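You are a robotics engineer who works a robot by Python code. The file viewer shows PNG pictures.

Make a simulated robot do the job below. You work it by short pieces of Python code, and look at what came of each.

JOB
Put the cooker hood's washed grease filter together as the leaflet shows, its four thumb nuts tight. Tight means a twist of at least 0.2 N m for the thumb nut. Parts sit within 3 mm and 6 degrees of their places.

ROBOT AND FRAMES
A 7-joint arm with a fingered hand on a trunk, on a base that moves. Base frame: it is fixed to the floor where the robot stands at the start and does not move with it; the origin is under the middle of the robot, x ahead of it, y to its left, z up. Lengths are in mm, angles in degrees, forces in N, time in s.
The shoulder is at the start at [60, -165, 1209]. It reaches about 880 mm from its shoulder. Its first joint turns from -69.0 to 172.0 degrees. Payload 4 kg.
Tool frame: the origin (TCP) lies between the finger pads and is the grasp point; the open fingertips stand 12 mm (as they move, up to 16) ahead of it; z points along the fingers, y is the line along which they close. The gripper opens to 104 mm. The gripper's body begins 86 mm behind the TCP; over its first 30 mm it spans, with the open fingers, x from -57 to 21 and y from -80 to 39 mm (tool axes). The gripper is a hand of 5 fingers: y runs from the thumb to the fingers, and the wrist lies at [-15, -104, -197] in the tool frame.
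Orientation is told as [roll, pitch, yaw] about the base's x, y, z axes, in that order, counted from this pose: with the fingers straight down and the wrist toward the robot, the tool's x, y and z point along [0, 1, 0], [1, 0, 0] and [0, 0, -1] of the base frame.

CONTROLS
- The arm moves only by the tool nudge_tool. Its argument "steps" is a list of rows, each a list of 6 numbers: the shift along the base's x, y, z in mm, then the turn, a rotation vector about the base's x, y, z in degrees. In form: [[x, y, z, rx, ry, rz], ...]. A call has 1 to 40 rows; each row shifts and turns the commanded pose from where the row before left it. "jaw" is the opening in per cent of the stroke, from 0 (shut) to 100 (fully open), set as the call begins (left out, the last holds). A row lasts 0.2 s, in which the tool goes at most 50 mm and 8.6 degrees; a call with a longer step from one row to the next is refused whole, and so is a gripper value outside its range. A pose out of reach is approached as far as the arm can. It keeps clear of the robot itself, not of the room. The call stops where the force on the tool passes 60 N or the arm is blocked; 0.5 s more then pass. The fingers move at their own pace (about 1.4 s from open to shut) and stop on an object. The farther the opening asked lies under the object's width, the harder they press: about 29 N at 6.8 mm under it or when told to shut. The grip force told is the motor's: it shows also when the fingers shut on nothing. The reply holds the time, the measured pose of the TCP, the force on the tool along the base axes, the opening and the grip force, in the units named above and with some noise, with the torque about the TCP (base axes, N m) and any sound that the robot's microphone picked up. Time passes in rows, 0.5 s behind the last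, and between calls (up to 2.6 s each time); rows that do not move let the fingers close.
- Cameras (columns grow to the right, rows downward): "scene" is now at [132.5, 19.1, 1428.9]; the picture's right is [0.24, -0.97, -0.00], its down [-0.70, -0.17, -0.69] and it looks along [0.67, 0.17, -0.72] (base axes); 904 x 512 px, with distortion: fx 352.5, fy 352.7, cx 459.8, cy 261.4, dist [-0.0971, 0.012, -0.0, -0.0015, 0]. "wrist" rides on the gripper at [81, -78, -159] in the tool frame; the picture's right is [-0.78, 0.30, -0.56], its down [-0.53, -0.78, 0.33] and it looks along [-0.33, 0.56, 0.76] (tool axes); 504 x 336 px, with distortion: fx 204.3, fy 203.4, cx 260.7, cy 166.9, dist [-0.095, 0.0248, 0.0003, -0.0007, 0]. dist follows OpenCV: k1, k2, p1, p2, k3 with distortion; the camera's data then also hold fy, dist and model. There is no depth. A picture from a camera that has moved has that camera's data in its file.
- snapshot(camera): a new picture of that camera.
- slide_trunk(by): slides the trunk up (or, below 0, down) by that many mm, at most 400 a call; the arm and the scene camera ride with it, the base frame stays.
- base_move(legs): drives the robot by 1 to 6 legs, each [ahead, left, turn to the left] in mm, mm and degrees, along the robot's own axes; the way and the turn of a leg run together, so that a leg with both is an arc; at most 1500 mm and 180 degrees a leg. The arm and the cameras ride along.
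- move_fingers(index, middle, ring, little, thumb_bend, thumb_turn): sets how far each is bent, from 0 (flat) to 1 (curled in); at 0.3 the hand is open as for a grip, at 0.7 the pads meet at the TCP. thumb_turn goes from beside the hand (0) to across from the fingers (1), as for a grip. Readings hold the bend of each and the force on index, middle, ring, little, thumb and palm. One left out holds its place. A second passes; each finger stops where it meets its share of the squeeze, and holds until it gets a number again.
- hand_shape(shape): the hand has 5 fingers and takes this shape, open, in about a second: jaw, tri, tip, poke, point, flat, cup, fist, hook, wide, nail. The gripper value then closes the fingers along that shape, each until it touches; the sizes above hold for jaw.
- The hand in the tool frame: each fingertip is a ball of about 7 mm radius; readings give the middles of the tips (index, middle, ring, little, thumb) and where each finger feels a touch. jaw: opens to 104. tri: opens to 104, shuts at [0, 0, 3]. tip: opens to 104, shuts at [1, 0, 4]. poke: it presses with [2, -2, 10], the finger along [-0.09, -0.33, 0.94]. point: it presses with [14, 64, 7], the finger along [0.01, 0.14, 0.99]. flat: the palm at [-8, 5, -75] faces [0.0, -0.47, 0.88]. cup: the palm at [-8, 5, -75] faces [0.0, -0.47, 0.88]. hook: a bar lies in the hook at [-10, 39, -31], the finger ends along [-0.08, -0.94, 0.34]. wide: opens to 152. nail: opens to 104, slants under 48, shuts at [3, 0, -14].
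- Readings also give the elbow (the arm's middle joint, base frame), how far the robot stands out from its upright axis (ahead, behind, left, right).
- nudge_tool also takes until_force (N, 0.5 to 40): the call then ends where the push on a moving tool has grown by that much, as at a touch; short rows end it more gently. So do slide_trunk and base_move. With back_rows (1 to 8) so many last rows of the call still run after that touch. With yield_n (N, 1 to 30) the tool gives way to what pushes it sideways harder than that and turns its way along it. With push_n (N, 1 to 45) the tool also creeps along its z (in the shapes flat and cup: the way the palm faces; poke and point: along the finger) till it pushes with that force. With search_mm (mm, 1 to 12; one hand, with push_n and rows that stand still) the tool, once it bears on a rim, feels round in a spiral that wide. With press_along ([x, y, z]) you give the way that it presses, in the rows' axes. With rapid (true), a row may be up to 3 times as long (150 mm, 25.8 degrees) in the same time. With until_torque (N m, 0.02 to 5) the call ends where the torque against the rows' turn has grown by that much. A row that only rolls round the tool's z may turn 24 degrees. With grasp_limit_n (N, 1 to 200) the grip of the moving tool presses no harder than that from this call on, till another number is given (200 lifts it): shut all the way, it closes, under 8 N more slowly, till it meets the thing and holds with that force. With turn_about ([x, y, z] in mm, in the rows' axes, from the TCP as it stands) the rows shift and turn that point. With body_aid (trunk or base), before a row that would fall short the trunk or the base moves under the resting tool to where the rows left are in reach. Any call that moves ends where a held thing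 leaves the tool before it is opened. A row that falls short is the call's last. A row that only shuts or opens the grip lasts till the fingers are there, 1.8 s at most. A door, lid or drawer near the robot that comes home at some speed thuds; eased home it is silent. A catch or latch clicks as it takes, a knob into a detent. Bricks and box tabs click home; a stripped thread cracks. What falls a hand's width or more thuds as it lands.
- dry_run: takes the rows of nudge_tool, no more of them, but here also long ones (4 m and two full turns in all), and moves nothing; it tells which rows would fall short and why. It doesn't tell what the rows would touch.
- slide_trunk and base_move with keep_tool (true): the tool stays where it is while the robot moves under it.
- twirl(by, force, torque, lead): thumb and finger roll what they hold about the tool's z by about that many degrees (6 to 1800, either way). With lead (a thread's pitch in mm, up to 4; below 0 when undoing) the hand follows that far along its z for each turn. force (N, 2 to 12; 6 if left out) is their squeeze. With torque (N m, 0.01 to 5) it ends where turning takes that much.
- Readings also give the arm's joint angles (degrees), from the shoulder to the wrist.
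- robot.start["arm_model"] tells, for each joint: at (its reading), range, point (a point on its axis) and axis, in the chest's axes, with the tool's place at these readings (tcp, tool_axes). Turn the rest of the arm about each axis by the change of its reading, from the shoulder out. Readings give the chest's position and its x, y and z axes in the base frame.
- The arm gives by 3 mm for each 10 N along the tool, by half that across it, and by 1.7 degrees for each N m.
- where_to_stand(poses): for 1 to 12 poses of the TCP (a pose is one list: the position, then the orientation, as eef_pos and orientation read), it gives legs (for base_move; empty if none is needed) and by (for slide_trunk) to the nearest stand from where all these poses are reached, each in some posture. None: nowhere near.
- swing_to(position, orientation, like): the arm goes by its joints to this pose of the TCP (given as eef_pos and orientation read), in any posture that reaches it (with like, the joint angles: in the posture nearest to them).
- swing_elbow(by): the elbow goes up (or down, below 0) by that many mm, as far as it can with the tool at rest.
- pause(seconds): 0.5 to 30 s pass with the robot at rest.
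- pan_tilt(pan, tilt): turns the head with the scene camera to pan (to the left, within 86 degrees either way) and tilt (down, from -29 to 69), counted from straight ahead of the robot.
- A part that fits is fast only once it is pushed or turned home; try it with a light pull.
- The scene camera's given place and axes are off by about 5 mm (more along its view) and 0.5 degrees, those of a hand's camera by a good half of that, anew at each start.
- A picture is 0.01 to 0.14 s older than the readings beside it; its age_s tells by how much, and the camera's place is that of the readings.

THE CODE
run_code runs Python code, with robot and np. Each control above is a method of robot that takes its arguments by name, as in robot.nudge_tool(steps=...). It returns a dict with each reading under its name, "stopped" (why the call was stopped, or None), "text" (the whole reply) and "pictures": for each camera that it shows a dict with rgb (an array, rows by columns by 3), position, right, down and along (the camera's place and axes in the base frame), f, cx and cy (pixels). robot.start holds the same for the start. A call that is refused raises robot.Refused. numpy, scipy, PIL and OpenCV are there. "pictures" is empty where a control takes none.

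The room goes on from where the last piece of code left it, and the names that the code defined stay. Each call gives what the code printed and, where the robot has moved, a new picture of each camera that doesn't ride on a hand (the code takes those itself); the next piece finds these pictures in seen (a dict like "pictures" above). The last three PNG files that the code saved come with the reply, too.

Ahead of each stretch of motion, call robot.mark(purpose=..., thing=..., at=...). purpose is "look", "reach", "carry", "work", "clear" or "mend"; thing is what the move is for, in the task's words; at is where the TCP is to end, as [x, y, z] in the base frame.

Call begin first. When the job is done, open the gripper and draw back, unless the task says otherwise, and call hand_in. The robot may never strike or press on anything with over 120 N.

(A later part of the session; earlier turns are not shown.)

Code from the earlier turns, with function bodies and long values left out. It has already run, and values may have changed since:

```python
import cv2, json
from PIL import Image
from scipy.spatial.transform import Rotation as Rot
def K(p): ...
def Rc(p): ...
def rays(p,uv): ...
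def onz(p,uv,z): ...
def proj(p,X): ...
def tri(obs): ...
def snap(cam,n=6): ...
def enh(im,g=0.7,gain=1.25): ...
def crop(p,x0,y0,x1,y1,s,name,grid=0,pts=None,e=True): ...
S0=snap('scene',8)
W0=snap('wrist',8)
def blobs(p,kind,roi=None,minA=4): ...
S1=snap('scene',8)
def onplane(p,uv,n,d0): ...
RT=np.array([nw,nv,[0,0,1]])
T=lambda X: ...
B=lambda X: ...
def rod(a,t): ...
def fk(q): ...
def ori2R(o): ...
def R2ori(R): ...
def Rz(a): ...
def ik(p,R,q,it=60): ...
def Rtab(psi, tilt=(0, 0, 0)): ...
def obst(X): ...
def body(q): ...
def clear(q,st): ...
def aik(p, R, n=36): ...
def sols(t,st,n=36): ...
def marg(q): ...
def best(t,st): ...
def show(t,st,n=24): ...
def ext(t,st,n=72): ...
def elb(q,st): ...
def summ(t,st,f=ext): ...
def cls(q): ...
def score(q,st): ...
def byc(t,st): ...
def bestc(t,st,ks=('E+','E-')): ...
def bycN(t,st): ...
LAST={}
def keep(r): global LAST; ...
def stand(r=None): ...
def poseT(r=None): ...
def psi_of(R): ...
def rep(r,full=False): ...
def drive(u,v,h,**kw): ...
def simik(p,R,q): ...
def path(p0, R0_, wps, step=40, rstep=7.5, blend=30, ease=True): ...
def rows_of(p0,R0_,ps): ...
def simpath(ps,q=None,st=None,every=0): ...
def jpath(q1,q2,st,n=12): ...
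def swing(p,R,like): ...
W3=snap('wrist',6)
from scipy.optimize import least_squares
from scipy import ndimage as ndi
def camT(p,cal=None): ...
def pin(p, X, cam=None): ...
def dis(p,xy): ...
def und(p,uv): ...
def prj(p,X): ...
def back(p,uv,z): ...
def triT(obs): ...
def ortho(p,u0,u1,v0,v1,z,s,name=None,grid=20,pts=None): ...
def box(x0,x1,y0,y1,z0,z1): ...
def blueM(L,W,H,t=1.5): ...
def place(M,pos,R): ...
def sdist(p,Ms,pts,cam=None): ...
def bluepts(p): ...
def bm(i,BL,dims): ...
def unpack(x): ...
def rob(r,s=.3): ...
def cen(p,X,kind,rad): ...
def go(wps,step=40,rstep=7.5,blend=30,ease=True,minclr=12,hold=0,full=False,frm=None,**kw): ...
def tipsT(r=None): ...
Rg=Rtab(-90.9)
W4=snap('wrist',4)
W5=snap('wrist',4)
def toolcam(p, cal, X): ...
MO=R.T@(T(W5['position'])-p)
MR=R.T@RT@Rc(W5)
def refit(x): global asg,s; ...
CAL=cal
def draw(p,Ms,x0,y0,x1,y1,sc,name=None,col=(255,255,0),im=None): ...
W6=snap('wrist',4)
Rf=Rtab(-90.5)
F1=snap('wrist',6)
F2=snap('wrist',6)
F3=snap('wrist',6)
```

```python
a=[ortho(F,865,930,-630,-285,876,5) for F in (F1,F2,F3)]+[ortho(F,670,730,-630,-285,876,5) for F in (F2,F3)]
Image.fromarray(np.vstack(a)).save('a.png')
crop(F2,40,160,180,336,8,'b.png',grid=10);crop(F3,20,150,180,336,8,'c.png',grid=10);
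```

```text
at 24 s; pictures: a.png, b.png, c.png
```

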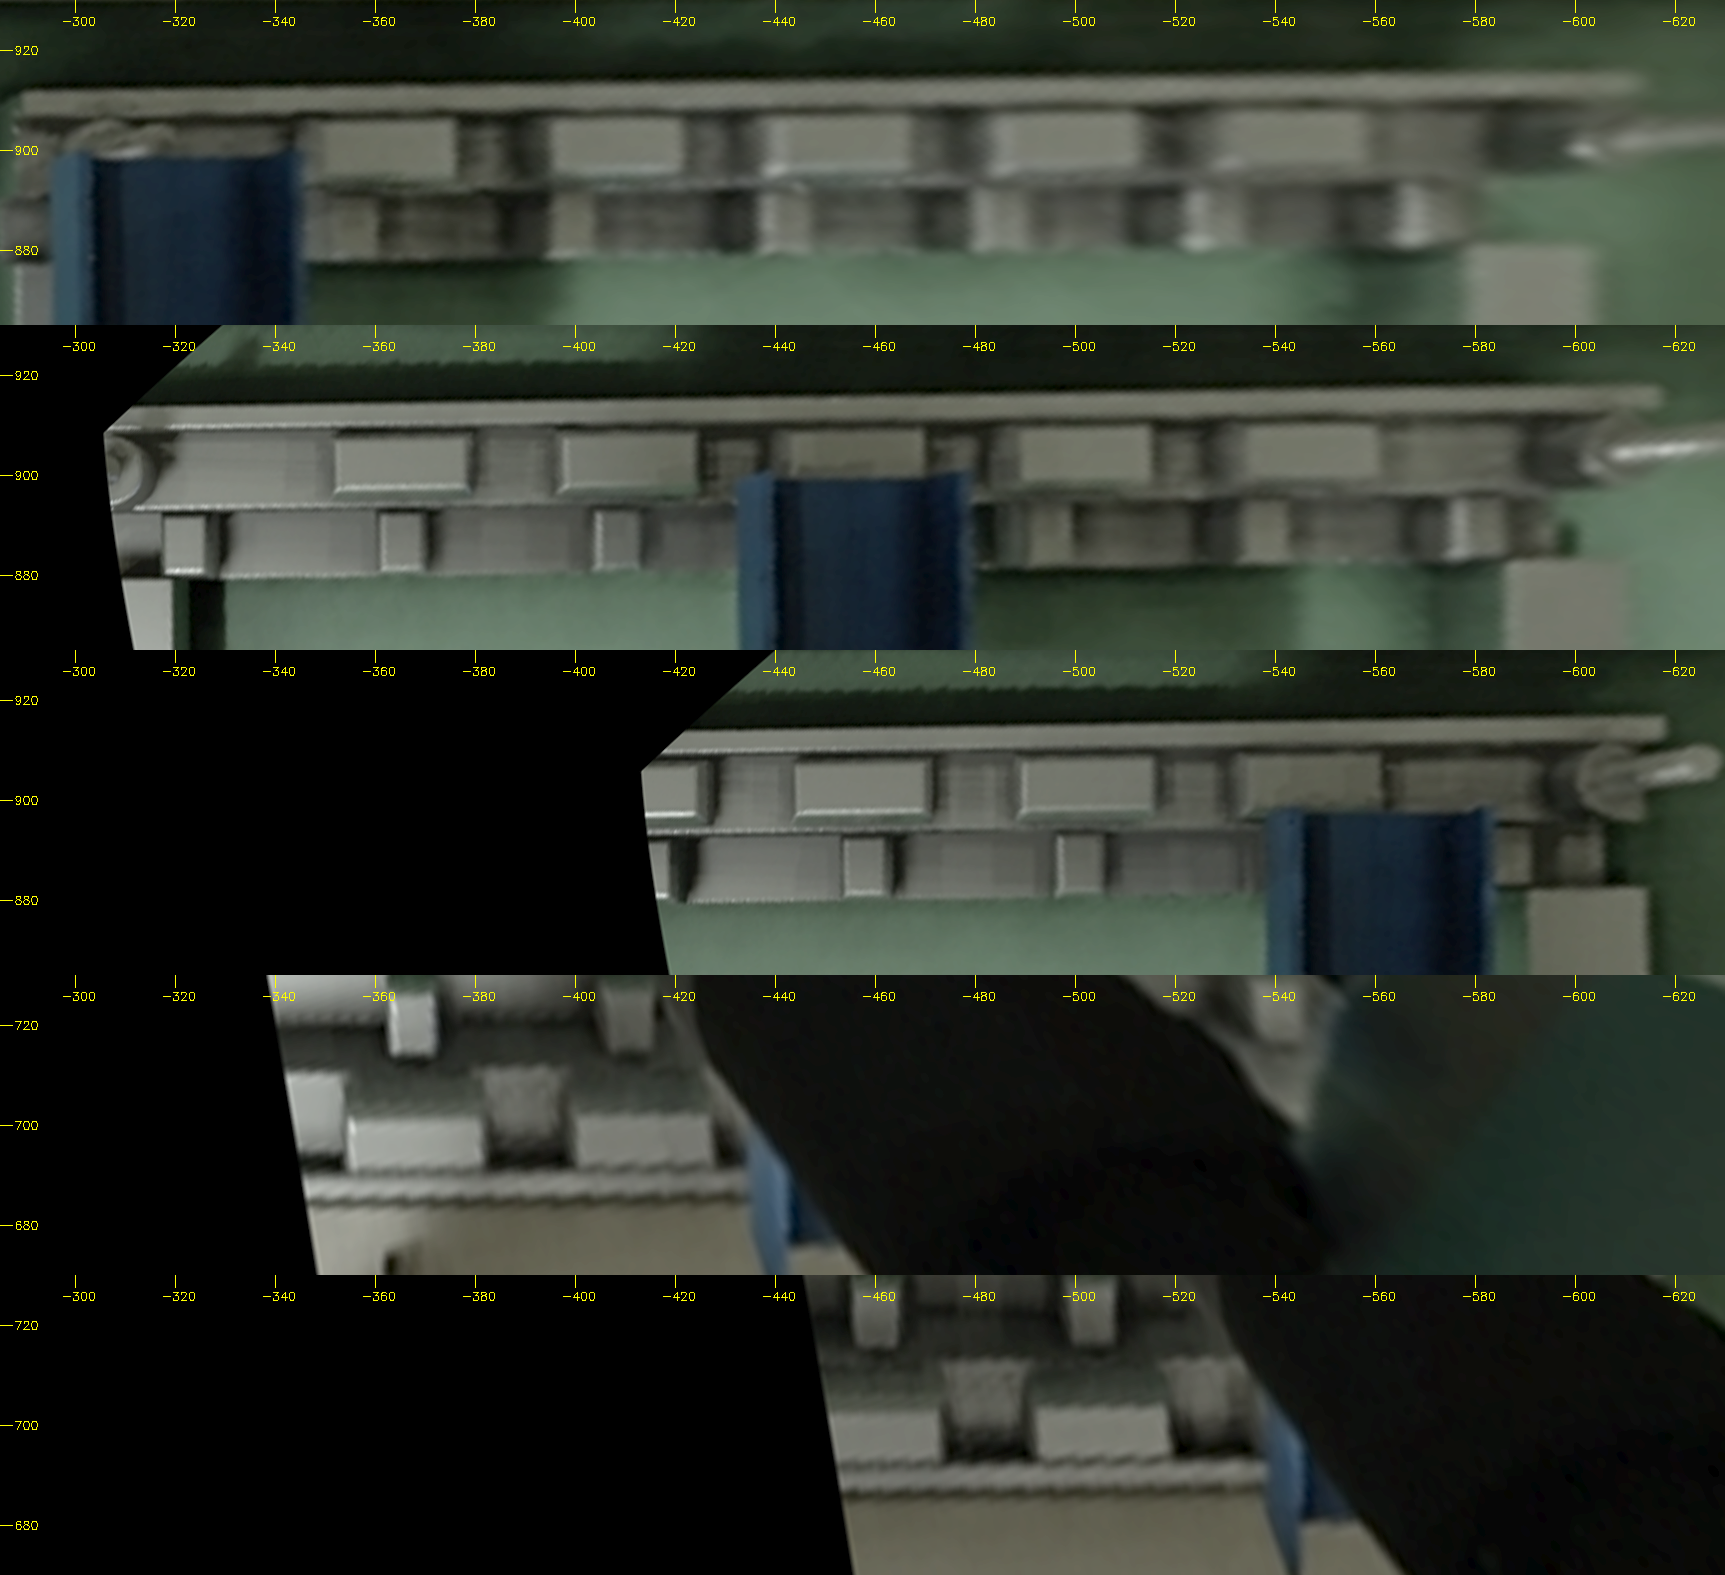

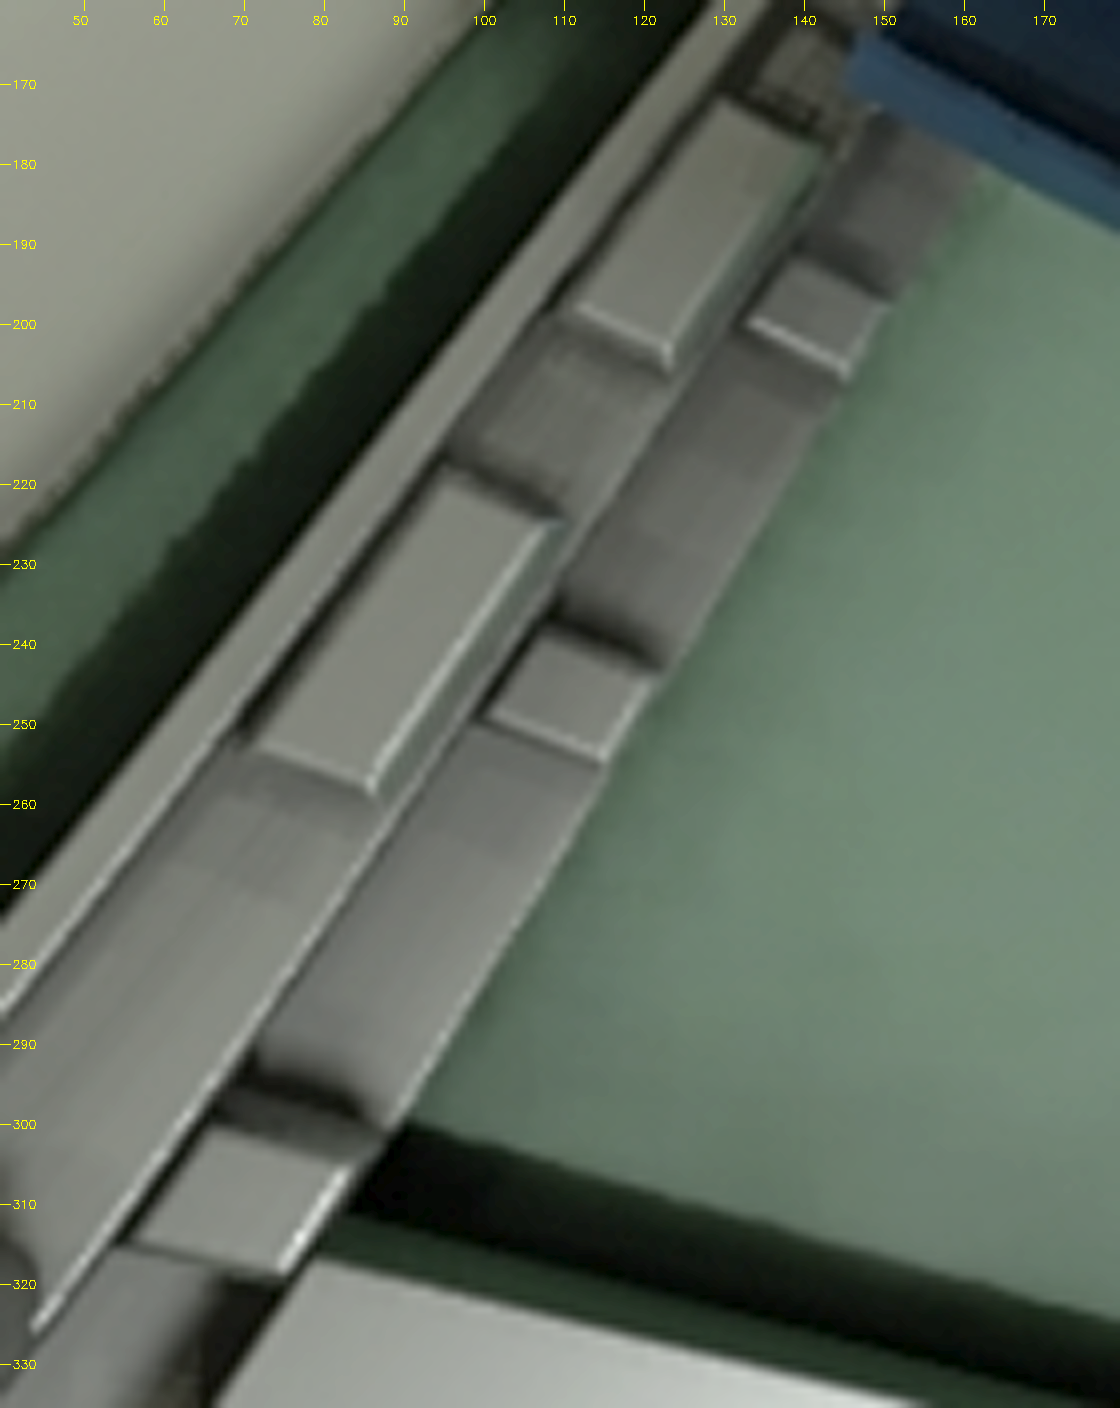

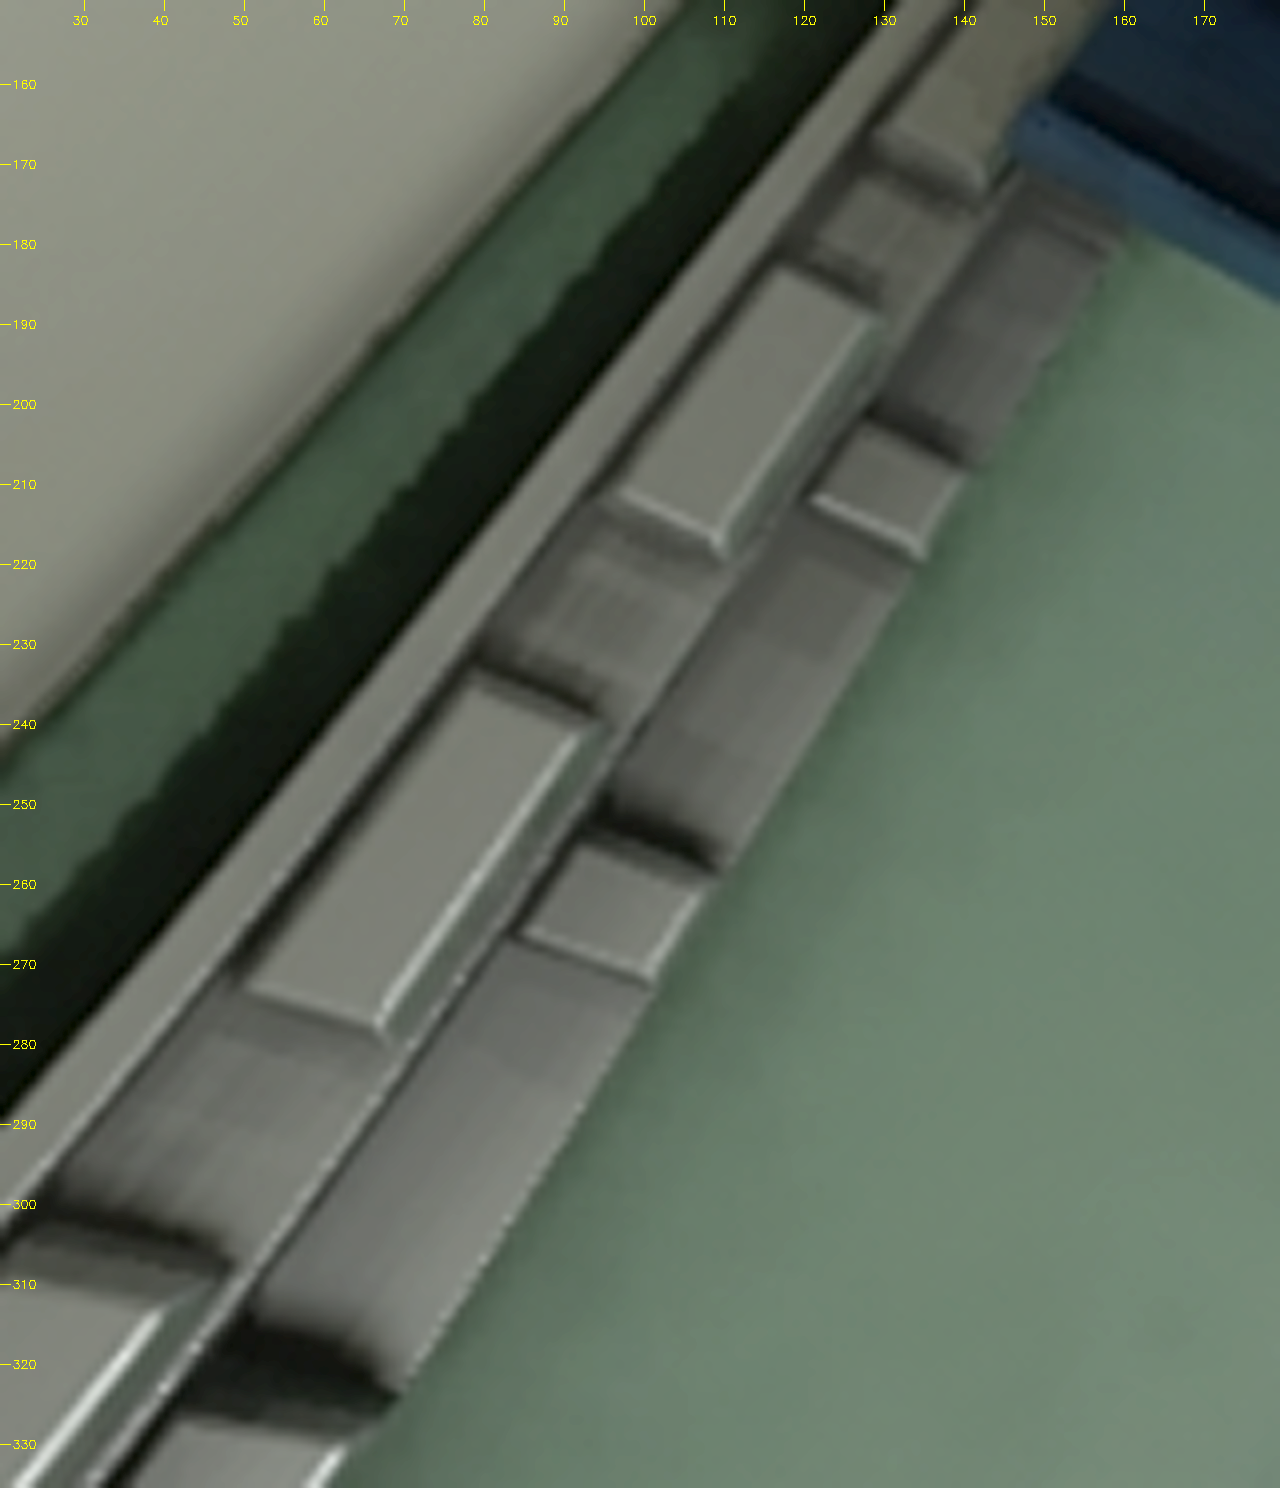

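```python
def samp(p,X):
    uv=prj(p,X);g=p['rgbf'].mean(2);return ndi.map_coordinates(g,[uv[:,1],uv[:,0]],order=1)
def zmatch(ps,u0,u1,v0,v1,zs):
    U,V=np.meshgrid(np.arange(u0,u1,.4),np.arange(v0,v1,.4));out=[]
    for z in zs:
        X=np.c_[U.ravel(),V.ravel(),np.full(U.size,z)];a=[samp(p,X).reshape(U.shape) for p in ps]
        a=[ndi.gaussian_filter(x,1.5)-ndi.gaussian_filter(x,8) for x in a];out.append(np.corrcoef(a[0].ravel(),a[1].ravel())[0,1])
    i=int(np.argmax(out));return zs[i],round(out[i],2)
zs=np.arange(850,885,.5)
print('block4',zmatch((F2,F3),897,908,-522,-484,zs),zmatch((F1,F3),897,908,-522,-484,zs),'block2',zmatch((F1,F2),897,908,-430,-392,zs))
print('rib',zmatch((F2,F3),882,892,-512,-494,zs),zmatch((F1,F3),882,892,-512,-494,zs),zmatch((F1,F2),882,892,-421,-402,zs),zmatch((F1,F2),882,892,-376,-357,zs))
print('side R',zmatch((F2,F3),830,875,-628,-590,zs),zmatch((F1,F3),830,875,-628,-590,zs))
a=crop(F3,160,90,205,145,14,None,grid=10);b=crop(F2,200,45,245,100,14,None,grid=10);Image.fromarray(np.hstack([a,b])).save('a.png')
a=crop(F3,250,245,325,336,9,None,grid=10);b=crop(F2,250,245,325,336,9,None,grid=10);Image.fromarray(np.hstack([a,b])).save('b.png')
a=crop(F1,120,130,200,200,9,None,grid=10);b=crop(F1,280,80,360,150,9,None,grid=10);Image.fromarray(np.hstack([a,b])).save('c.png')
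print([camT(F)[0].round(1) for F in (F1,F2,F3)])
```

```text
block4 (np.float64(875.5), np.float64(0.71)) (np.float64(883.5), np.float64(0.44)) block2 (np.float64(872.5), np.float64(0.41))
rib (np.float64(865.5), np.float64(0.63)) (np.float64(861.0), np.float64(0.67)) (np.float64(862.5), np.float64(0.77)) (np.float64(861.5), np.float64(0.76))
side R (np.float64(865.5), np.float64(0.35)) (np.float64(863.5), np.float64(0.7))
[array([ 877.6, -222.4, 1090.8]), array([ 880.2, -364.7, 1074.7]), array([ 878.3, -471. , 1069.6])]
at 24 s; pictures: a.png, b.png, c.png
```

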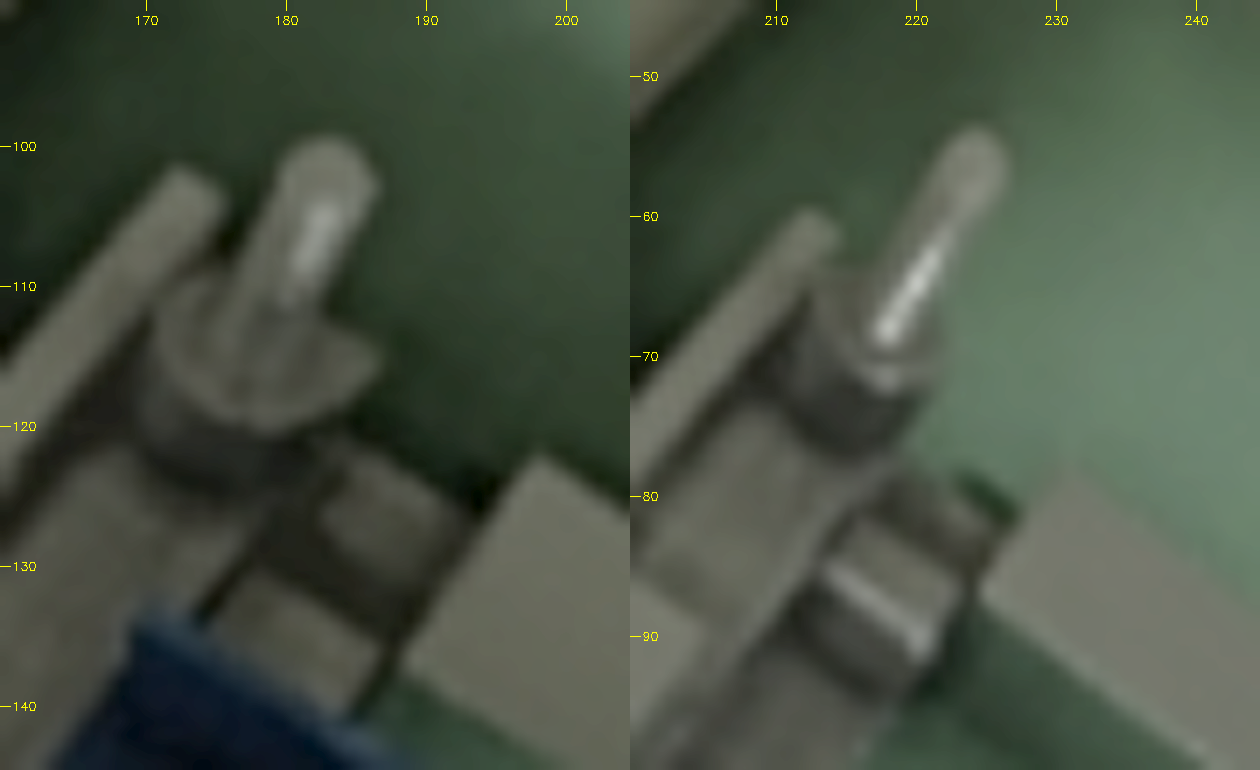

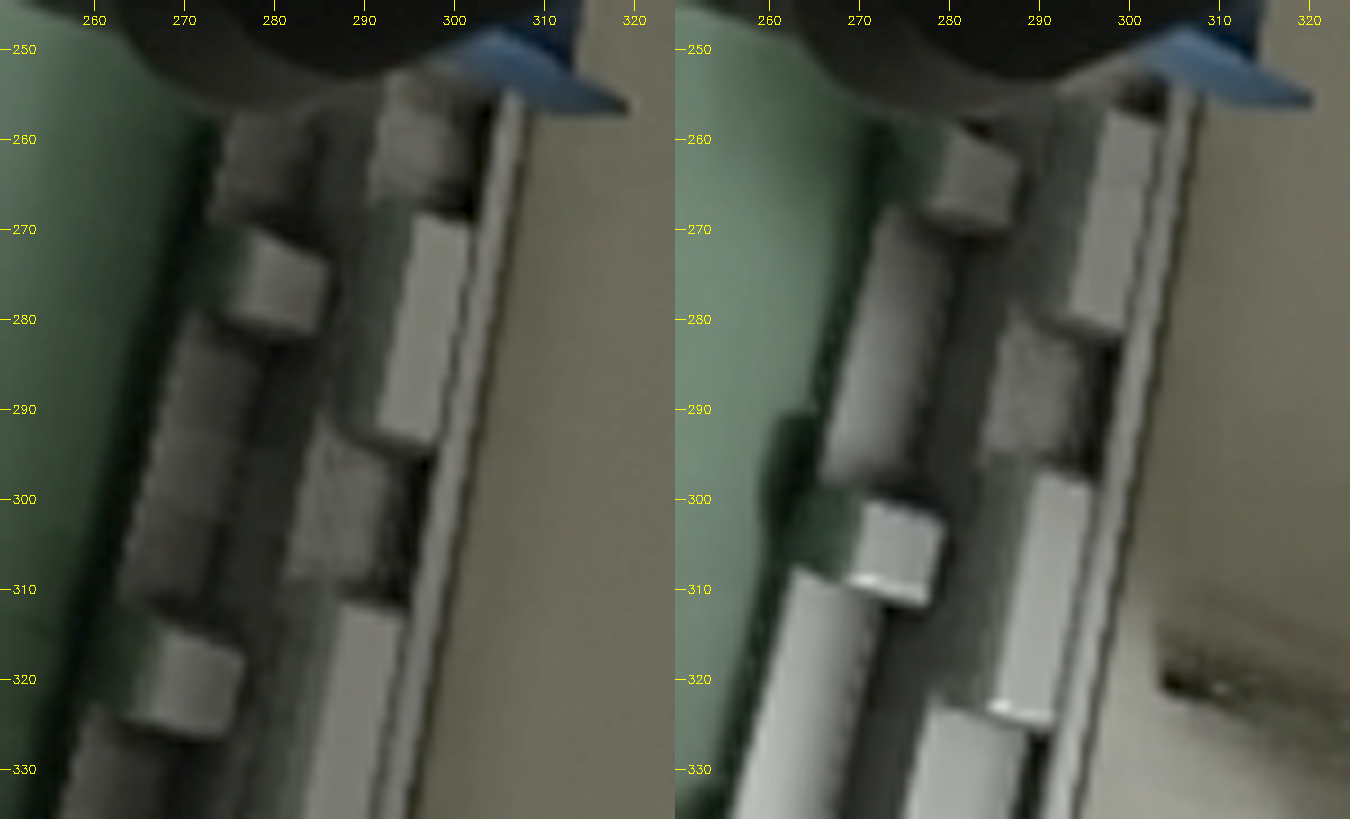

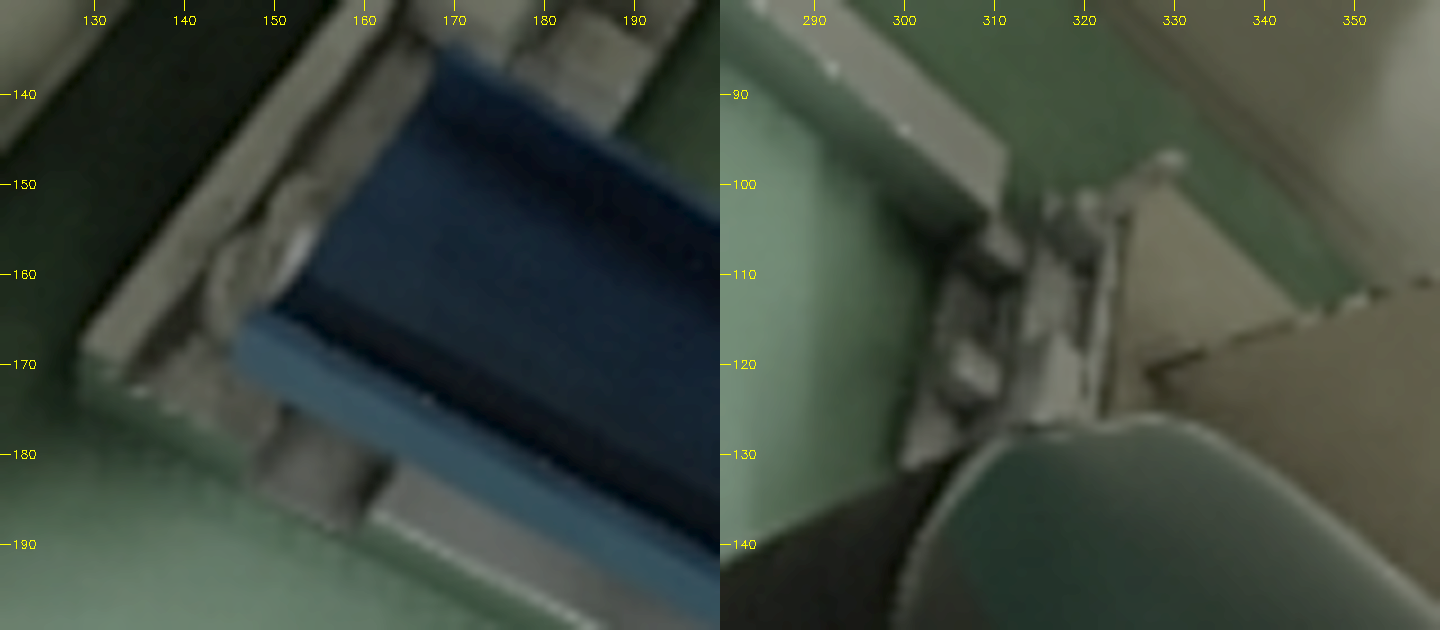

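```python
FP=dict(uc=799.5,vc=-457.5,yaw=.6,p=45.5,wb=13.3,ba0=97,ba1=108,zb=874,wr=4.3,ra0=81,ra1=93,zr=863,su=103,sv=150,zs=900,zbo=876,s0=138,s1=162,sa=81,zsb=866,w0=110,w1=114,wv=162,zw=875,l1=81,z1=855,l2=95,z2=865)
def FX(f,a,b,z): return Rz(f['yaw'])@np.array([a,b,0.])+[f['uc'],f['vc'],z]
def px(o,s,X,Y): return (o[0]+(X+.5)/s-.5,o[1]+(Y+.5)/s-.5)
FO=[];FL=[]
def quad(F,o,s,kind,k,side,pts,order):
    for P,(io,lr) in zip(pts,order):
        if kind=='b': fn=lambda f,io=io,lr=lr:FX(f,side*f['ba%d'%io],(3-k)*f['p']+lr*f['wb'],f['zb'])
        else: fn=lambda f,io=io,lr=lr:FX(f,side*f['ra%d'%io],(3-k)*f['p']+lr*f['wr'],f['zr'])
        FO.append((F,fn,px(o,s,*P),f'{kind}{k}{side}'))
of=[(1,-1),(0,-1),(0,1),(1,1)];on=[(0,-1),(1,-1),(1,1),(0,1)]
quad(F2,(40,160),8,'b',1,1,[(440,470),(548,520),(370,790),(248,742)],of);quad(F2,(40,160),8,'b',2,1,[(722,100),(812,145),(668,350),(577,306)],of)
quad(F2,(40,160),8,'r',0,1,[(208,1130),(345,1170),(280,1272),(128,1240)],of);quad(F2,(40,160),8,'r',1,1,[(545,630),(652,675),(603,757),(488,712)],of);quad(F2,(40,160),8,'r',2,1,[(797,260),(885,303),(845,372),(752,322)],of)
quad(F3,(20,150),8,'b',3,1,[(475,680),(585,730),(378,1028),(248,988)],of);quad(F3,(20,150),8,'b',4,1,[(785,265),(868,318),(717,543),(620,492)],of)
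quad(F3,(20,150),8,'r',3,1,[(590,842),(700,890),(650,975),(522,932)],of);quad(F3,(20,150),8,'r',4,1,[(872,425),(965,472),(920,550),(815,500)],of)
quad(F3,(250,245),9,'r',4,-1,[(250,230),(330,262),(315,338),(228,325)],on);quad(F3,(250,245),9,'r',3,-1,[(165,622),(245,655),(228,738),(138,722)],on)
quad(F3,(250,245),9,'b',4,-1,[(415,215),(470,225),(430,447),(378,433)],on);quad(F3,(250,245),9,'b',3,-1,[(343,598),(405,605)],on)
sh=lambda L:[(x-675,y) for x,y in L]
quad(F2,(250,245),9,'r',2,-1,sh([(950,128),(1018,160),(1005,232),(930,218)]),on);quad(F2,(250,245),9,'r',1,-1,sh([(867,497),(945,515),(927,605),(850,582)]),on)
quad(F2,(250,245),9,'b',2,-1,sh([(1108,110),(1158,120),(1120,335),(1068,322)]),on);quad(F2,(250,245),9,'b',1,-1,sh([(1037,472),(1090,483),(1050,723),(992,708)]),on)
quad(F2,(200,45),14,'r',6,1,[(232,527),(328,590),(292,643),(195,568)],of);quad(F3,(160,90),14,'r',6,1,[(258,572),(380,655)],of)
stud=lambda a,b,z='zs':(lambda f:FX(f,a*f['su'],b*f['sv'],f[z]))
FO+=[(F3,stud(1,-1),(182.9,102.7),'FR'),(F2,stud(1,-1),(224.1,56.5),'FR'),(F1,stud(1,-1),(251.3,27.3),'FR'),(F3,stud(1,-1,'zbo'),(177.3,113.2),'FRb'),(F2,stud(1,-1,'zbo'),(217.2,67.5),'FRb'),(F1,stud(-1,-1),(329.5,97.3),'NR'),(W3,stud(-1,-1),(321,30.3),'NR'),(W3,stud(-1,1),(306.7,91),'NL'),(W5,stud(-1,1),(336.5,68.3),'NL')]
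FO+=[(F3,lambda f:FX(f,f['sa'],-f['s1'],f['zsb']),(198,122.3),'s'),(F3,lambda f:FX(f,f['sa'],-f['s0'],f['zsb']),(188.3,136.7),'s'),(F2,lambda f:FX(f,f['sa'],-f['s1'],f['zsb']),(230.5,78),'s'),(F2,lambda f:FX(f,f['sa'],-f['s0'],f['zsb']),(224.5,87),'s'),(F1,lambda f:FX(f,-f['sa'],-f['s1'],f['zsb']),(311.3,96),'s'),(F1,lambda f:FX(f,-f['sa'],-f['s0'],f['zsb']),(310,103),'s'),(F2,lambda f:FX(f,f['sa'],f['s0'],f['zsb']),(79,317),'s'),(F1,lambda f:FX(f,f['sa'],f['s1'],f['zsb']),(160.3,186.3),'s')]
FO+=[(F3,lambda f:FX(f,f['w1'],-f['wv'],f['zw']),(172.3,101.3),'w'),(F3,lambda f:FX(f,f['w0'],-f['wv'],f['zw']),(175.7,104),'w'),(F2,lambda f:FX(f,f['w1'],-f['wv'],f['zw']),(212.3,59.3),'w'),(F2,lambda f:FX(f,f['w0'],-f['wv'],f['zw']),(214.7,61.3),'w'),(F1,lambda f:FX(f,f['w1'],f['wv'],f['zw']),(128.3,168.5),'w'),(F1,lambda f:FX(f,f['w0'],f['wv'],f['zw']),(133,171),'w')]
FL=[(F2,1,'l2','z2',[(44.3,325),(100,248.5)]),(F3,1,'l2','z2',[(31,335),(78,271)]),(F2,1,'l1','z1',[(89,298),(106,270)]),(F3,1,'l1','z1',[(71,320.5),(90,288)]),
(F3,-1,'l2','z2',[(285.5,291),(281.5,308.5)]),(F2,-1,'l2','z2',[(284,294),(287.5,279),(278,323)]),(F3,-1,'l1','z1',[(270.5,281),(262.5,309)]),(F2,-1,'l1','z1',[(273,268),(266,296),(262.7,308)]),
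(F3,-1,'w0','zw',[(304.3,258),(290.5,334)]),(F3,-1,'w1','zw',[(307.7,258),(294.3,334)])]
ks=list(FP)
def fres(y,cal=None):
    f=dict(zip(ks,y));o=[]
    for F,fn,uv,_ in FO: o+=list(dis(F,pin(F,fn(f),camT(F,cal)))[0]-uv)
    for F,sd,a,z,pts in FL:
        l=pin(F,[FX(f,sd*f[a],-100,f[z]),FX(f,sd*f[a],100,f[z])],camT(F,cal));d=l[1]-l[0];d/=np.linalg.norm(d);e=und(F,pts)-l[0];o+=list(e[:,0]*d[1]-e[:,1]*d[0])
    return np.array(o)
s=least_squares(fres,[FP[k] for k in ks],loss='soft_l1',f_scale=.5);FP=dict(zip(ks,s.x));print({k:round(v,1) for k,v in FP.items()},np.std(s.fun).round(2))
y0=s.x;c0=CAL['wrist'].copy()
s2=least_squares(lambda y:np.r_[rob(fres(y[:-6],{'wrist':y[-6:]}),.5)/.5,(y[-6:]-c0)/[1.5,1.5,2,.2,.2,.2]],np.r_[y0,c0]);print({k:round(v,1) for k,v in zip(ks,s2.x)},s2.x[-6:].round(2),np.std(s2.fun[:-6]*.5).round(2))
print([(n,s.fun[2*i:2*i+2].round(1).tolist()) for i,(_,_,_,n) in enumerate(FO) if np.abs(s.fun[2*i:2*i+2]).max()>1.0])
```

```text
{'uc': np.float64(799.4), 'vc': np.float64(-458.3), 'yaw': np.float64(0.7), 'p': np.float64(45.9), 'wb': np.float64(13.4), 'ba0': np.float64(98.7), 'ba1': np.float64(108.6), 'zb': np.float64(873.9), 'wr': np.float64(4.6), 'ra0': np.float64(82.6), 'ra1': np.float64(94.4), 'zr': np.float64(862.8), 'su': np.float64(103.1), 'sv': np.float64(148.8), 'zs': np.float64(900.3), 'zbo': np.float64(879.6), 's0': np.float64(140.5), 's1': np.float64(165.0), 'sa': np.float64(81.1), 'zsb': np.float64(865.4), 'w0': np.float64(111.3), 'w1': np.float64(116.3), 'wv': np.float64(165.2), 'zw': np.float64(871.1), 'l1': np.float64(82.3), 'z1': np.float64(851.7), 'l2': np.float64(95.4), 'z2': np.float64(867.2)} 0.7
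{'uc': np.float64(799.2), 'vc': np.float64(-457.8), 'yaw': np.float64(0.6), 'p': np.float64(46.0), 'wb': np.float64(13.3), 'ba0': np.float64(98.9), 'ba1': np.float64(108.8), 'zb': np.float64(873.4), 'wr': np.float64(4.6), 'ra0': np.float64(82.8), 'ra1': np.float64(94.5), 'zr': np.float64(862.4), 'su': np.float64(103.4), 'sv': np.float64(149.1), 'zs': np.float64(900.0), 'zbo': np.float64(878.9), 's0': np.float64(140.6), 's1': np.float64(164.9), 'sa': np.float64(81.2), 'zsb': np.float64(865.2), 'w0': np.float64(111.2), 'w1': np.float64(116.3), 'wv': np.float64(165.3), 'zw': np.float64(870.8), 'l1': np.float64(82.5), 'z1': np.float64(851.2), 'l2': np.float64(95.8), 'z2': np.float64(866.5)} [ 1.23  1.64  3.57 -0.24  0.25  0.22] 0.52
[('b11', [1.8, 1.4]), ('b11', [1.5, 1.0]), ('r01', [1.6, -1.3]), ('r01', [2.0, -1.7]), ('r01', [1.0, -0.1]), ('b31', [-1.1, -0.2]), ('b31', [-1.2, -0.2]), ('b41', [-1.0, 0.0]), ('r31', [-1.4, -0.9]), ('r31', [0.2, -1.1]), ('r31', [-1.0, 0.0]), ('r41', [-1.7, -0.4]), ('r4-1', [1.2, 0.9]), ('r4-1', [1.7, -1.6]), ('r3-1', [0.3, 1.0]), ('r3-1', [1.1, -0.5]), ('b4-1', [0.3, 1.1]), ('b3-1', [-0.3, 1.5]), ('r2-1', [0.9, -1.6]), ('r1-1', [-0.7, 1.1]), ('b2-1', [-0.3, 1.6]), ('FR', [-0.4, -1.5]), ('NR', [-0.5, 1.1]), ('w', [0.6, 1.0]), ('w', [-0.6, -2.0]), ('w', [-0.5, -1.9])]
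at 24 s; pictures: none, as the robot has not moved
```

```python
def tool_from_cam(p):
    R=RT@Rc(p)@MR.T;return T(p['position'])-R@MO,R
for F in (W3,W4,W5,W6,F1,F2,F3):
    a,R=tool_from_cam(F);print(a.round(1),round(psi_of(R),2),R[:,2].round(4))
for i in range(3):
    p=robot.snapshot(camera='wrist')['pictures']['wrist'];a,R=tool_from_cam(p);print('now',a.round(2),round(psi_of(R),2),R[:,2].round(4),p['age_s'])
print(LAST['text'])
```

```text
[742.8 -31.  940. ] -91.05 [-0.0026  0.0037 -1.    ]
[744.5 -34.5 882.1] -90.62 [ 0.0015 -0.0034 -1.    ]
[744.7 -36.6 866.9] -91.1 [-0.0001 -0.0052 -1.    ]
[750.  -45.2 914.9] -90.56 [-0.0018  0.0051 -1.    ]
[ 799.4 -298.2  933. ] -90.66 [ 0.0036  0.0028 -1.    ]
[ 801.8 -440.9  917.1] -90.53 [ 0.0014  0.0019 -1.    ]
[ 799.9 -547.1  911.9] -90.48 [ 0.0014  0.003  -1.    ]
now [ 799.93 -547.08  911.94] -90.48 [ 0.0014  0.003  -1.    ] 0.029
now [ 799.93 -547.08  911.94] -90.48 [ 0.0014  0.003  -1.    ] 0.029
now [ 799.93 -547.08  911.94] -90.48 [ 0.0014  0.003  -1.    ] 0.029
t: 24.2
eef_pos: [852.6, -459.5, 913.0]
orientation: [0.1, 0.1, -84.5]
contact_force: [-0.5, -0.2, 0.1]
ft_torque: [-0.02, -0.02, 0.0]
finger_gap: 29.9
finger_force: 7.9
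shape: tri
bend: [0.58, 0.58, 1.0, 1.0, 0.58, 1.0]
finger forces: [4.1, 2.7, 0.1, 0.0, 6.8, 0.1]
fingertips: [[7.8, 22.1, 3.8], [-9.0, 23.1, 4.2], [-25.2, -4.0, -64.9], [-37.1, -6.4, -70.5], [0.1, -21.7, 3.0]]
touch: [[7.5, 16.8, 5.0], [-9.2, 17.1, 4.9], -, -, [0.3, -16.4, 3.5]]
joint angles: [50.1, 92.7, -114.8, 73.5, -103.4, 52.6, -38.2]
elbow: [654.0, -404.2, 1383.0]
joints allow a turn about the tool's z of: [60.0, -60.0]
trunk travel left (down, up): [-886.0, 24.0]
robot x, y, heading: [187.7, -197.1, 59.7]
stands out: [240.0, 240.0, 240.0, 751.0]
chest position: [194.9, -196.2, 1391.3]
chest axes: [[0.5063, 0.8624, -0.0003], [-0.8624, 0.5063, 0.0049], [0.0044, -0.0022, 1.0]]
head pan, tilt: [0.3, 39.5]
at 24 s; pictures: none, as the robot has not moved
```

```python
def camT(p,cal=None):
    k='wrist' if p['f']<300 else 'scene';c=(cal or CAL)[k];R=RT@Rc(p)
    return T(p['position'])+R@c[:3]+p.get('off',0),R@Rot.from_rotvec(np.radians(c[3:])).as_matrix()
def fres2(y):
    F1['off']=y[-12:-9];F2['off']=y[-9:-6]
    return np.r_[rob(fres(y[:-12],{'wrist':y[-6:]}),.5)/.5,y[-12:-6]/[.7,.7,.4,1.5,1.5,.5],(y[-6:]-c0)/[1.,1.,1.5,.15,.15,.15]]
s2=least_squares(fres2,np.r_[y0,np.zeros(6),c0]);fres2(s2.x)
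FP=dict(zip(ks,s2.x));print({k:float(round(v,1)) for k,v in FP.items()},s2.x[-12:].round(2),np.std(s2.fun[:-12]*.5).round(2))
CAL['wrist']=s2.x[-6:].copy()
BM=blueM(190,34,10,1.2)
def rv(a): return Rot.from_rotvec(np.radians(a)).as_matrix()
def fit_held(p,M,x0,sig,pts,thrs=(4,2,1)):
    # part frame: x along, y across, z up; pose x=(dx,dy,dz in tool axes, rotvec in tool axes)
    a,R=tool_from_cam(p);a=a+p.get('off',0);Fl=np.diag([1,-1,-1.]);x=np.array(x0,float)
    mod=lambda x:place(M,a+R@x[:3],R@rv(x[3:])@Fl)
    for thr in thrs:
        q=pts[np.abs(sdist(p,mod(x),pts))<thr]
        s=least_squares(lambda x:np.r_[rob(sdist(p,mod(x),q))/.8,(x-x0)/sig],x);x=s.x
    return x,len(q),np.std(sdist(p,mod(x),q)).round(2),mod(x)
for F in (W6,F1,F2,F3):
    hx,n,sd,Mh=fit_held(F,BM,[0,.3,12,0,0,0],np.array([2,.7,1.5,2,2,2]),bluepts(F));print(hx.round(2),n,sd)
def frameM(f,near=True):
    o=[]
    for sd in (1,-1):
        bx=lambda a0,a1,b0,b1,z0,z1:box(sd*a0,sd*a1,b0,b1,z0,z1)
        for k in range(7): o.append(bx(f['ra0'],f['ra1'],(3-k)*f['p']-f['wr'],(3-k)*f['p']+f['wr'],f['zr']-.01,f['zr']))
        for k in range(1,6): o.append(bx(f['ba0'],f['ba1'],(3-k)*f['p']-f['wb'],(3-k)*f['p']+f['wb'],f['zb']-.01,f['zb']))
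        o.append(bx(f['l2'],f['l2']+.01,-165,165,f['z2']-.01,f['z2']));o.append(bx(f['w0'],f['w1'],-f['wv'],f['wv'],f['zw']-.01,f['zw']))
        o.append(box(-f['sa'],f['sa'],sd*f['s0'],sd*f['s1'],f['zsb']-.01,f['zsb']))
    return place(o,[f['uc'],f['vc'],0],Rz(f['yaw']))
im=draw(F3,frameM(FP),40,90,330,336,5,col=(255,0,255));draw(F3,Mh,40,90,330,336,5,'a.png',im=im);
```

```text
{'uc': 799.8, 'vc': -458.7, 'yaw': 0.8, 'p': 46.0, 'wb': 13.3, 'ba0': 98.4, 'ba1': 108.4, 'zb': 873.4, 'wr': 4.5, 'ra0': 82.2, 'ra1': 94.0, 'zr': 862.4, 'su': 102.6, 'sv': 148.7, 'zs': 900.2, 'zbo': 879.1, 's0': 140.3, 's1': 165.0, 'sa': 80.8, 'zsb': 865.3, 'w0': 111.5, 'w1': 116.4, 'wv': 165.8, 'zw': 870.4, 'l1': 81.9, 'z1': 851.7, 'l2': 95.6, 'z2': 866.3} [ 0.5  -0.26 -0.01 -1.16  0.14 -1.04  1.28  1.59  3.61  0.07  0.11  0.16] 0.43
[ 0.34  0.03 11.47  0.61  0.83 -0.85] 176 0.21
[ 0.74  0.06 12.1   0.89  0.21 -1.54] 45 0.32
[ 0.66  0.1  12.21 -0.14  0.37 -1.54] 35 0.28
[ 0.96  0.2  12.22 -0.17  0.83 -0.9 ] 42 0.23
at 24 s; pictures: a.png
```

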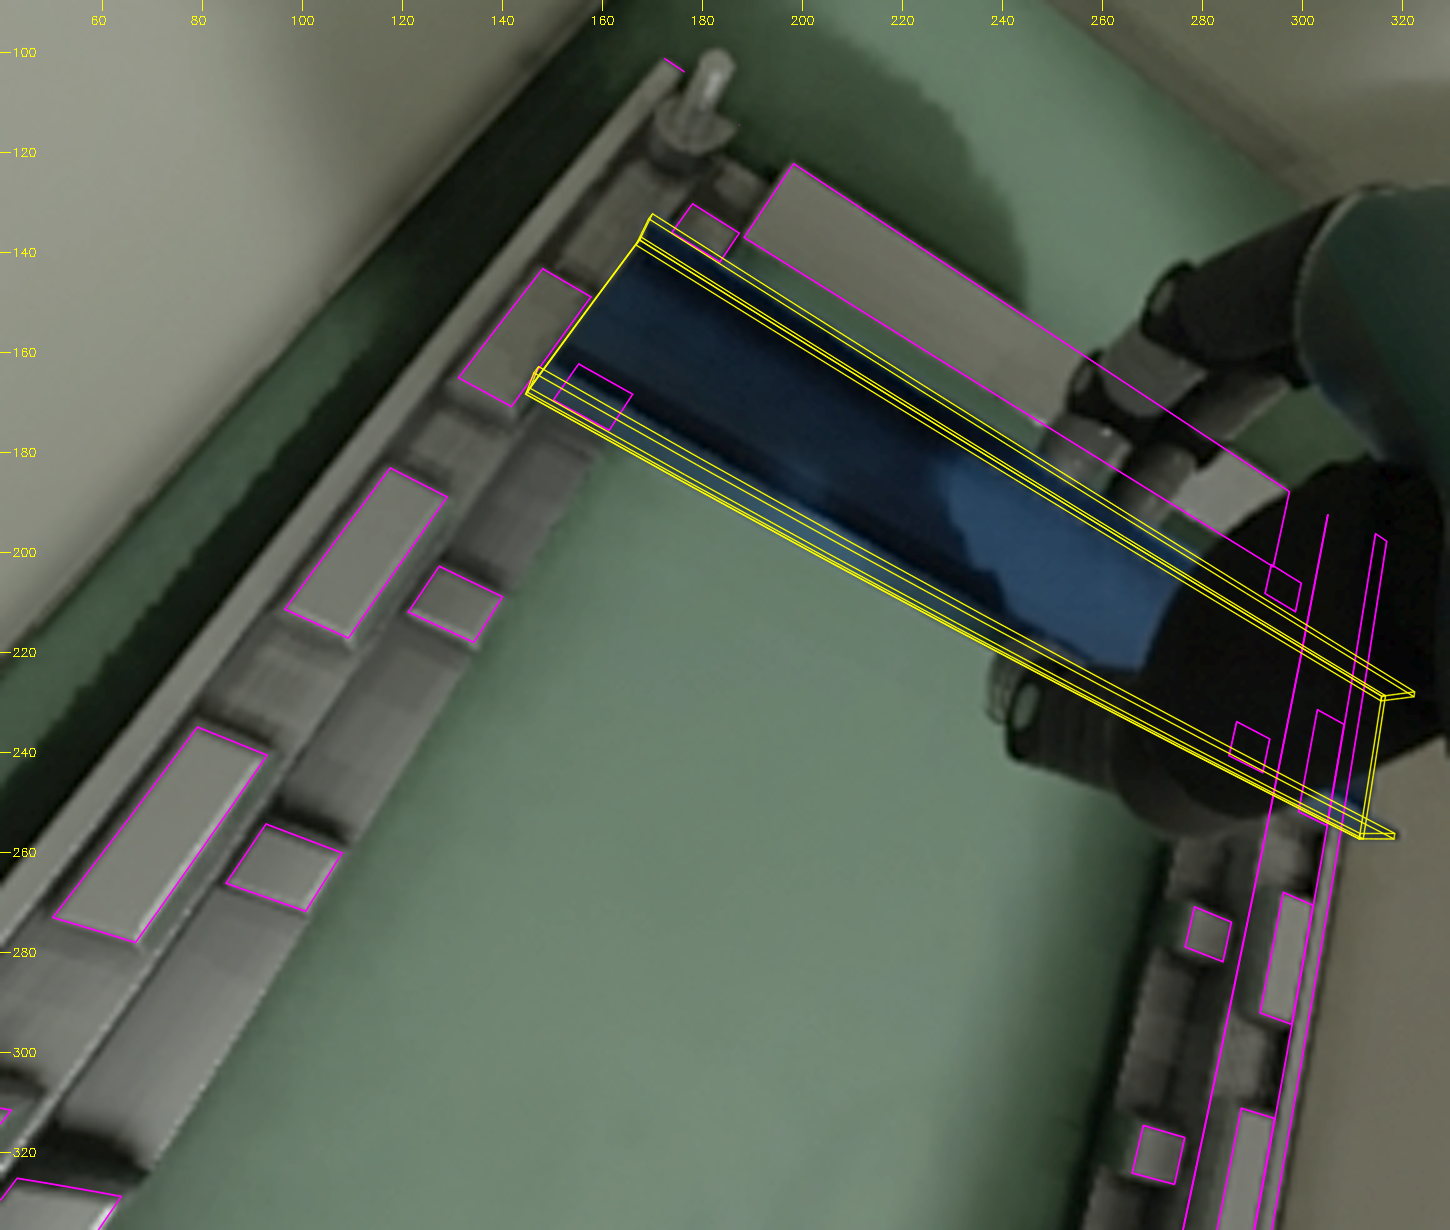

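```python
def bluepts(p):
    im=p['rgbf'];r,g,b=im[...,0],im[...,1],im[...,2]
    idx=(b-r)/(b+r+10);m=((idx>0.06)&(b>g*0.97)).astype(np.uint8)
    cs,_=cv2.findContours(m,cv2.RETR_LIST,cv2.CHAIN_APPROX_NONE);cs=[c[:,0] for c in cs if len(c)>15]
    if not cs: return np.zeros((0,2))
    P=np.vstack(cs).astype(float);sm=ndi.gaussian_filter(m.astype(float),1.3);gy,gx=np.gradient(sm)
    n=-np.c_[gx[P[:,1].astype(int),P[:,0].astype(int)],gy[P[:,1].astype(int),P[:,0].astype(int)]];l=np.linalg.norm(n,axis=1);P=P[l>.1];n=n[l>.1]/l[l>.1,None]
    ts=np.arange(-2,3.1,.25);Q=P[:,None]+n[:,None]*ts[None,:,None]
    f=lambda a:ndi.map_coordinates(a,[Q[...,1],Q[...,0]],order=1)
    pr=f(r-b);lum=f(g);lo=pr[:,:6].min(1);hi=pr[:,-6:].max(1);out=[]
    for i in range(len(P)):
        if hi[i]-lo[i]<10 or lum[i,-1]<26: continue
        mid=(lo[i]+hi[i])/2;j=np.where((pr[i,:-1]<mid)&(pr[i,1:]>=mid))[0]
        if len(j): j=j[-1];out.append(P[i]+n[i]*(ts[j]+.25*(mid-pr[i,j])/(pr[i,j+1]-pr[i,j])))
    out=np.array(out);H,W=m.shape;out=out[(out[:,0]>3)&(out[:,1]>3)&(out[:,0]<W-4)&(out[:,1]<H-4)]
    return und(p,out)
SIG=np.array([2,.7,1.,1.5,1,2])
for F in (W6,F1,F2,F3):
    hx,n,sd,Mh=fit_held(F,BM,[0,.3,12,0,0,0],SIG,bluepts(F));print(hx.round(2),n,sd)
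Fl=np.diag([1,-1,-1.])
def tool_for(hx,pos,Rp,useroll=False):
    h=np.array(hx[3:]);
    if not useroll: h[0]=0
    R=Rp@Fl@rv(h).T;return np.array(pos)-R@hx[:3],R
def part_in_frame(p,hx):
    a,R=tool_from_cam(p);c=a+R@hx[:3];Rp=R@rv(hx[3:])@Fl;Rf=Rz(FP['yaw']);d=Rf.T@(c-[FP['uc'],FP['vc'],0])
    return d.round(2),np.degrees(Rot.from_matrix(Rf.T@Rp).as_rotvec()).round(2)
def settled():
    p=robot.snapshot(camera='wrist')['pictures']['wrist'];return tool_from_cam(p)
tp,tR=tool_for(hx,FX(FP,0,-115,877),Rz(FP['yaw']));print(tp.round(1),psi_of(tR))
r=go([(tp+[0,0,10],tR),(tp,tR)],step=15,blend=8,frm=settled(),hold=1)
for i in range(3): print(np.round(settled()[0],2))
F4=snap('wrist',6);hx,n,sd,Mh=fit_held(F4,BM,hx,SIG,bluepts(F4));print(hx.round(2),n,sd,part_in_frame(F4,hx))
im=draw(F4,frameM(FP),40,90,330,336,5,col=(255,0,255));draw(F4,Mh,40,90,330,336,5,'a.png',im=im);
```

```text
[ 0.34  0.26 11.74  0.4   0.67 -0.79] 244 0.24
[ 0.21 -0.23 11.13 -0.99  1.12 -1.79] 214 0.25
[ 0.25  0.01 11.48 -0.97  0.95 -1.72] 201 0.27
[ 0.84  0.14 11.69 -0.4   1.11 -0.94] 191 0.27
[ 800.9 -573.6  888.7] -90.1115205202411
t25.4 P[801.9, -572.0, 889.2] psi-90.1 z[-0.026, -0.002, -1.0] F[-0.2, 0.2, -1.0] M[0.02, 0.04, 0.02] gap29.9 gf8.6 ff[4.2, 2.8, 0.1, 0.1, 6.8, 0.0]
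   q[46, 88, -118, 65, -95, 46, -44] E[616, -451, 1362] st[173.5, -215.3, 53.6, 1391.3] clr[81.0, 52.0, 53.0]
   touch: [[8.3, 17.6, 3.8], [-8.7, 16.8, 3.6], -, -, [0.2, -17.0, 3.0]] / joints allow a turn about the tool's z of: [50.0, -50.0]
[ 800.49 -572.36  888.88]
[ 800.49 -572.36  888.88]
[ 800.49 -572.36  888.88]
[ 0.88 -0.13 10.89 -1.12  1.39 -1.06] 167 0.22 (array([  -0.39, -113.51,  877.97]), array([-1.12,  0.05,  0.12]))
at 25 s; pictures: scene, a.png
```

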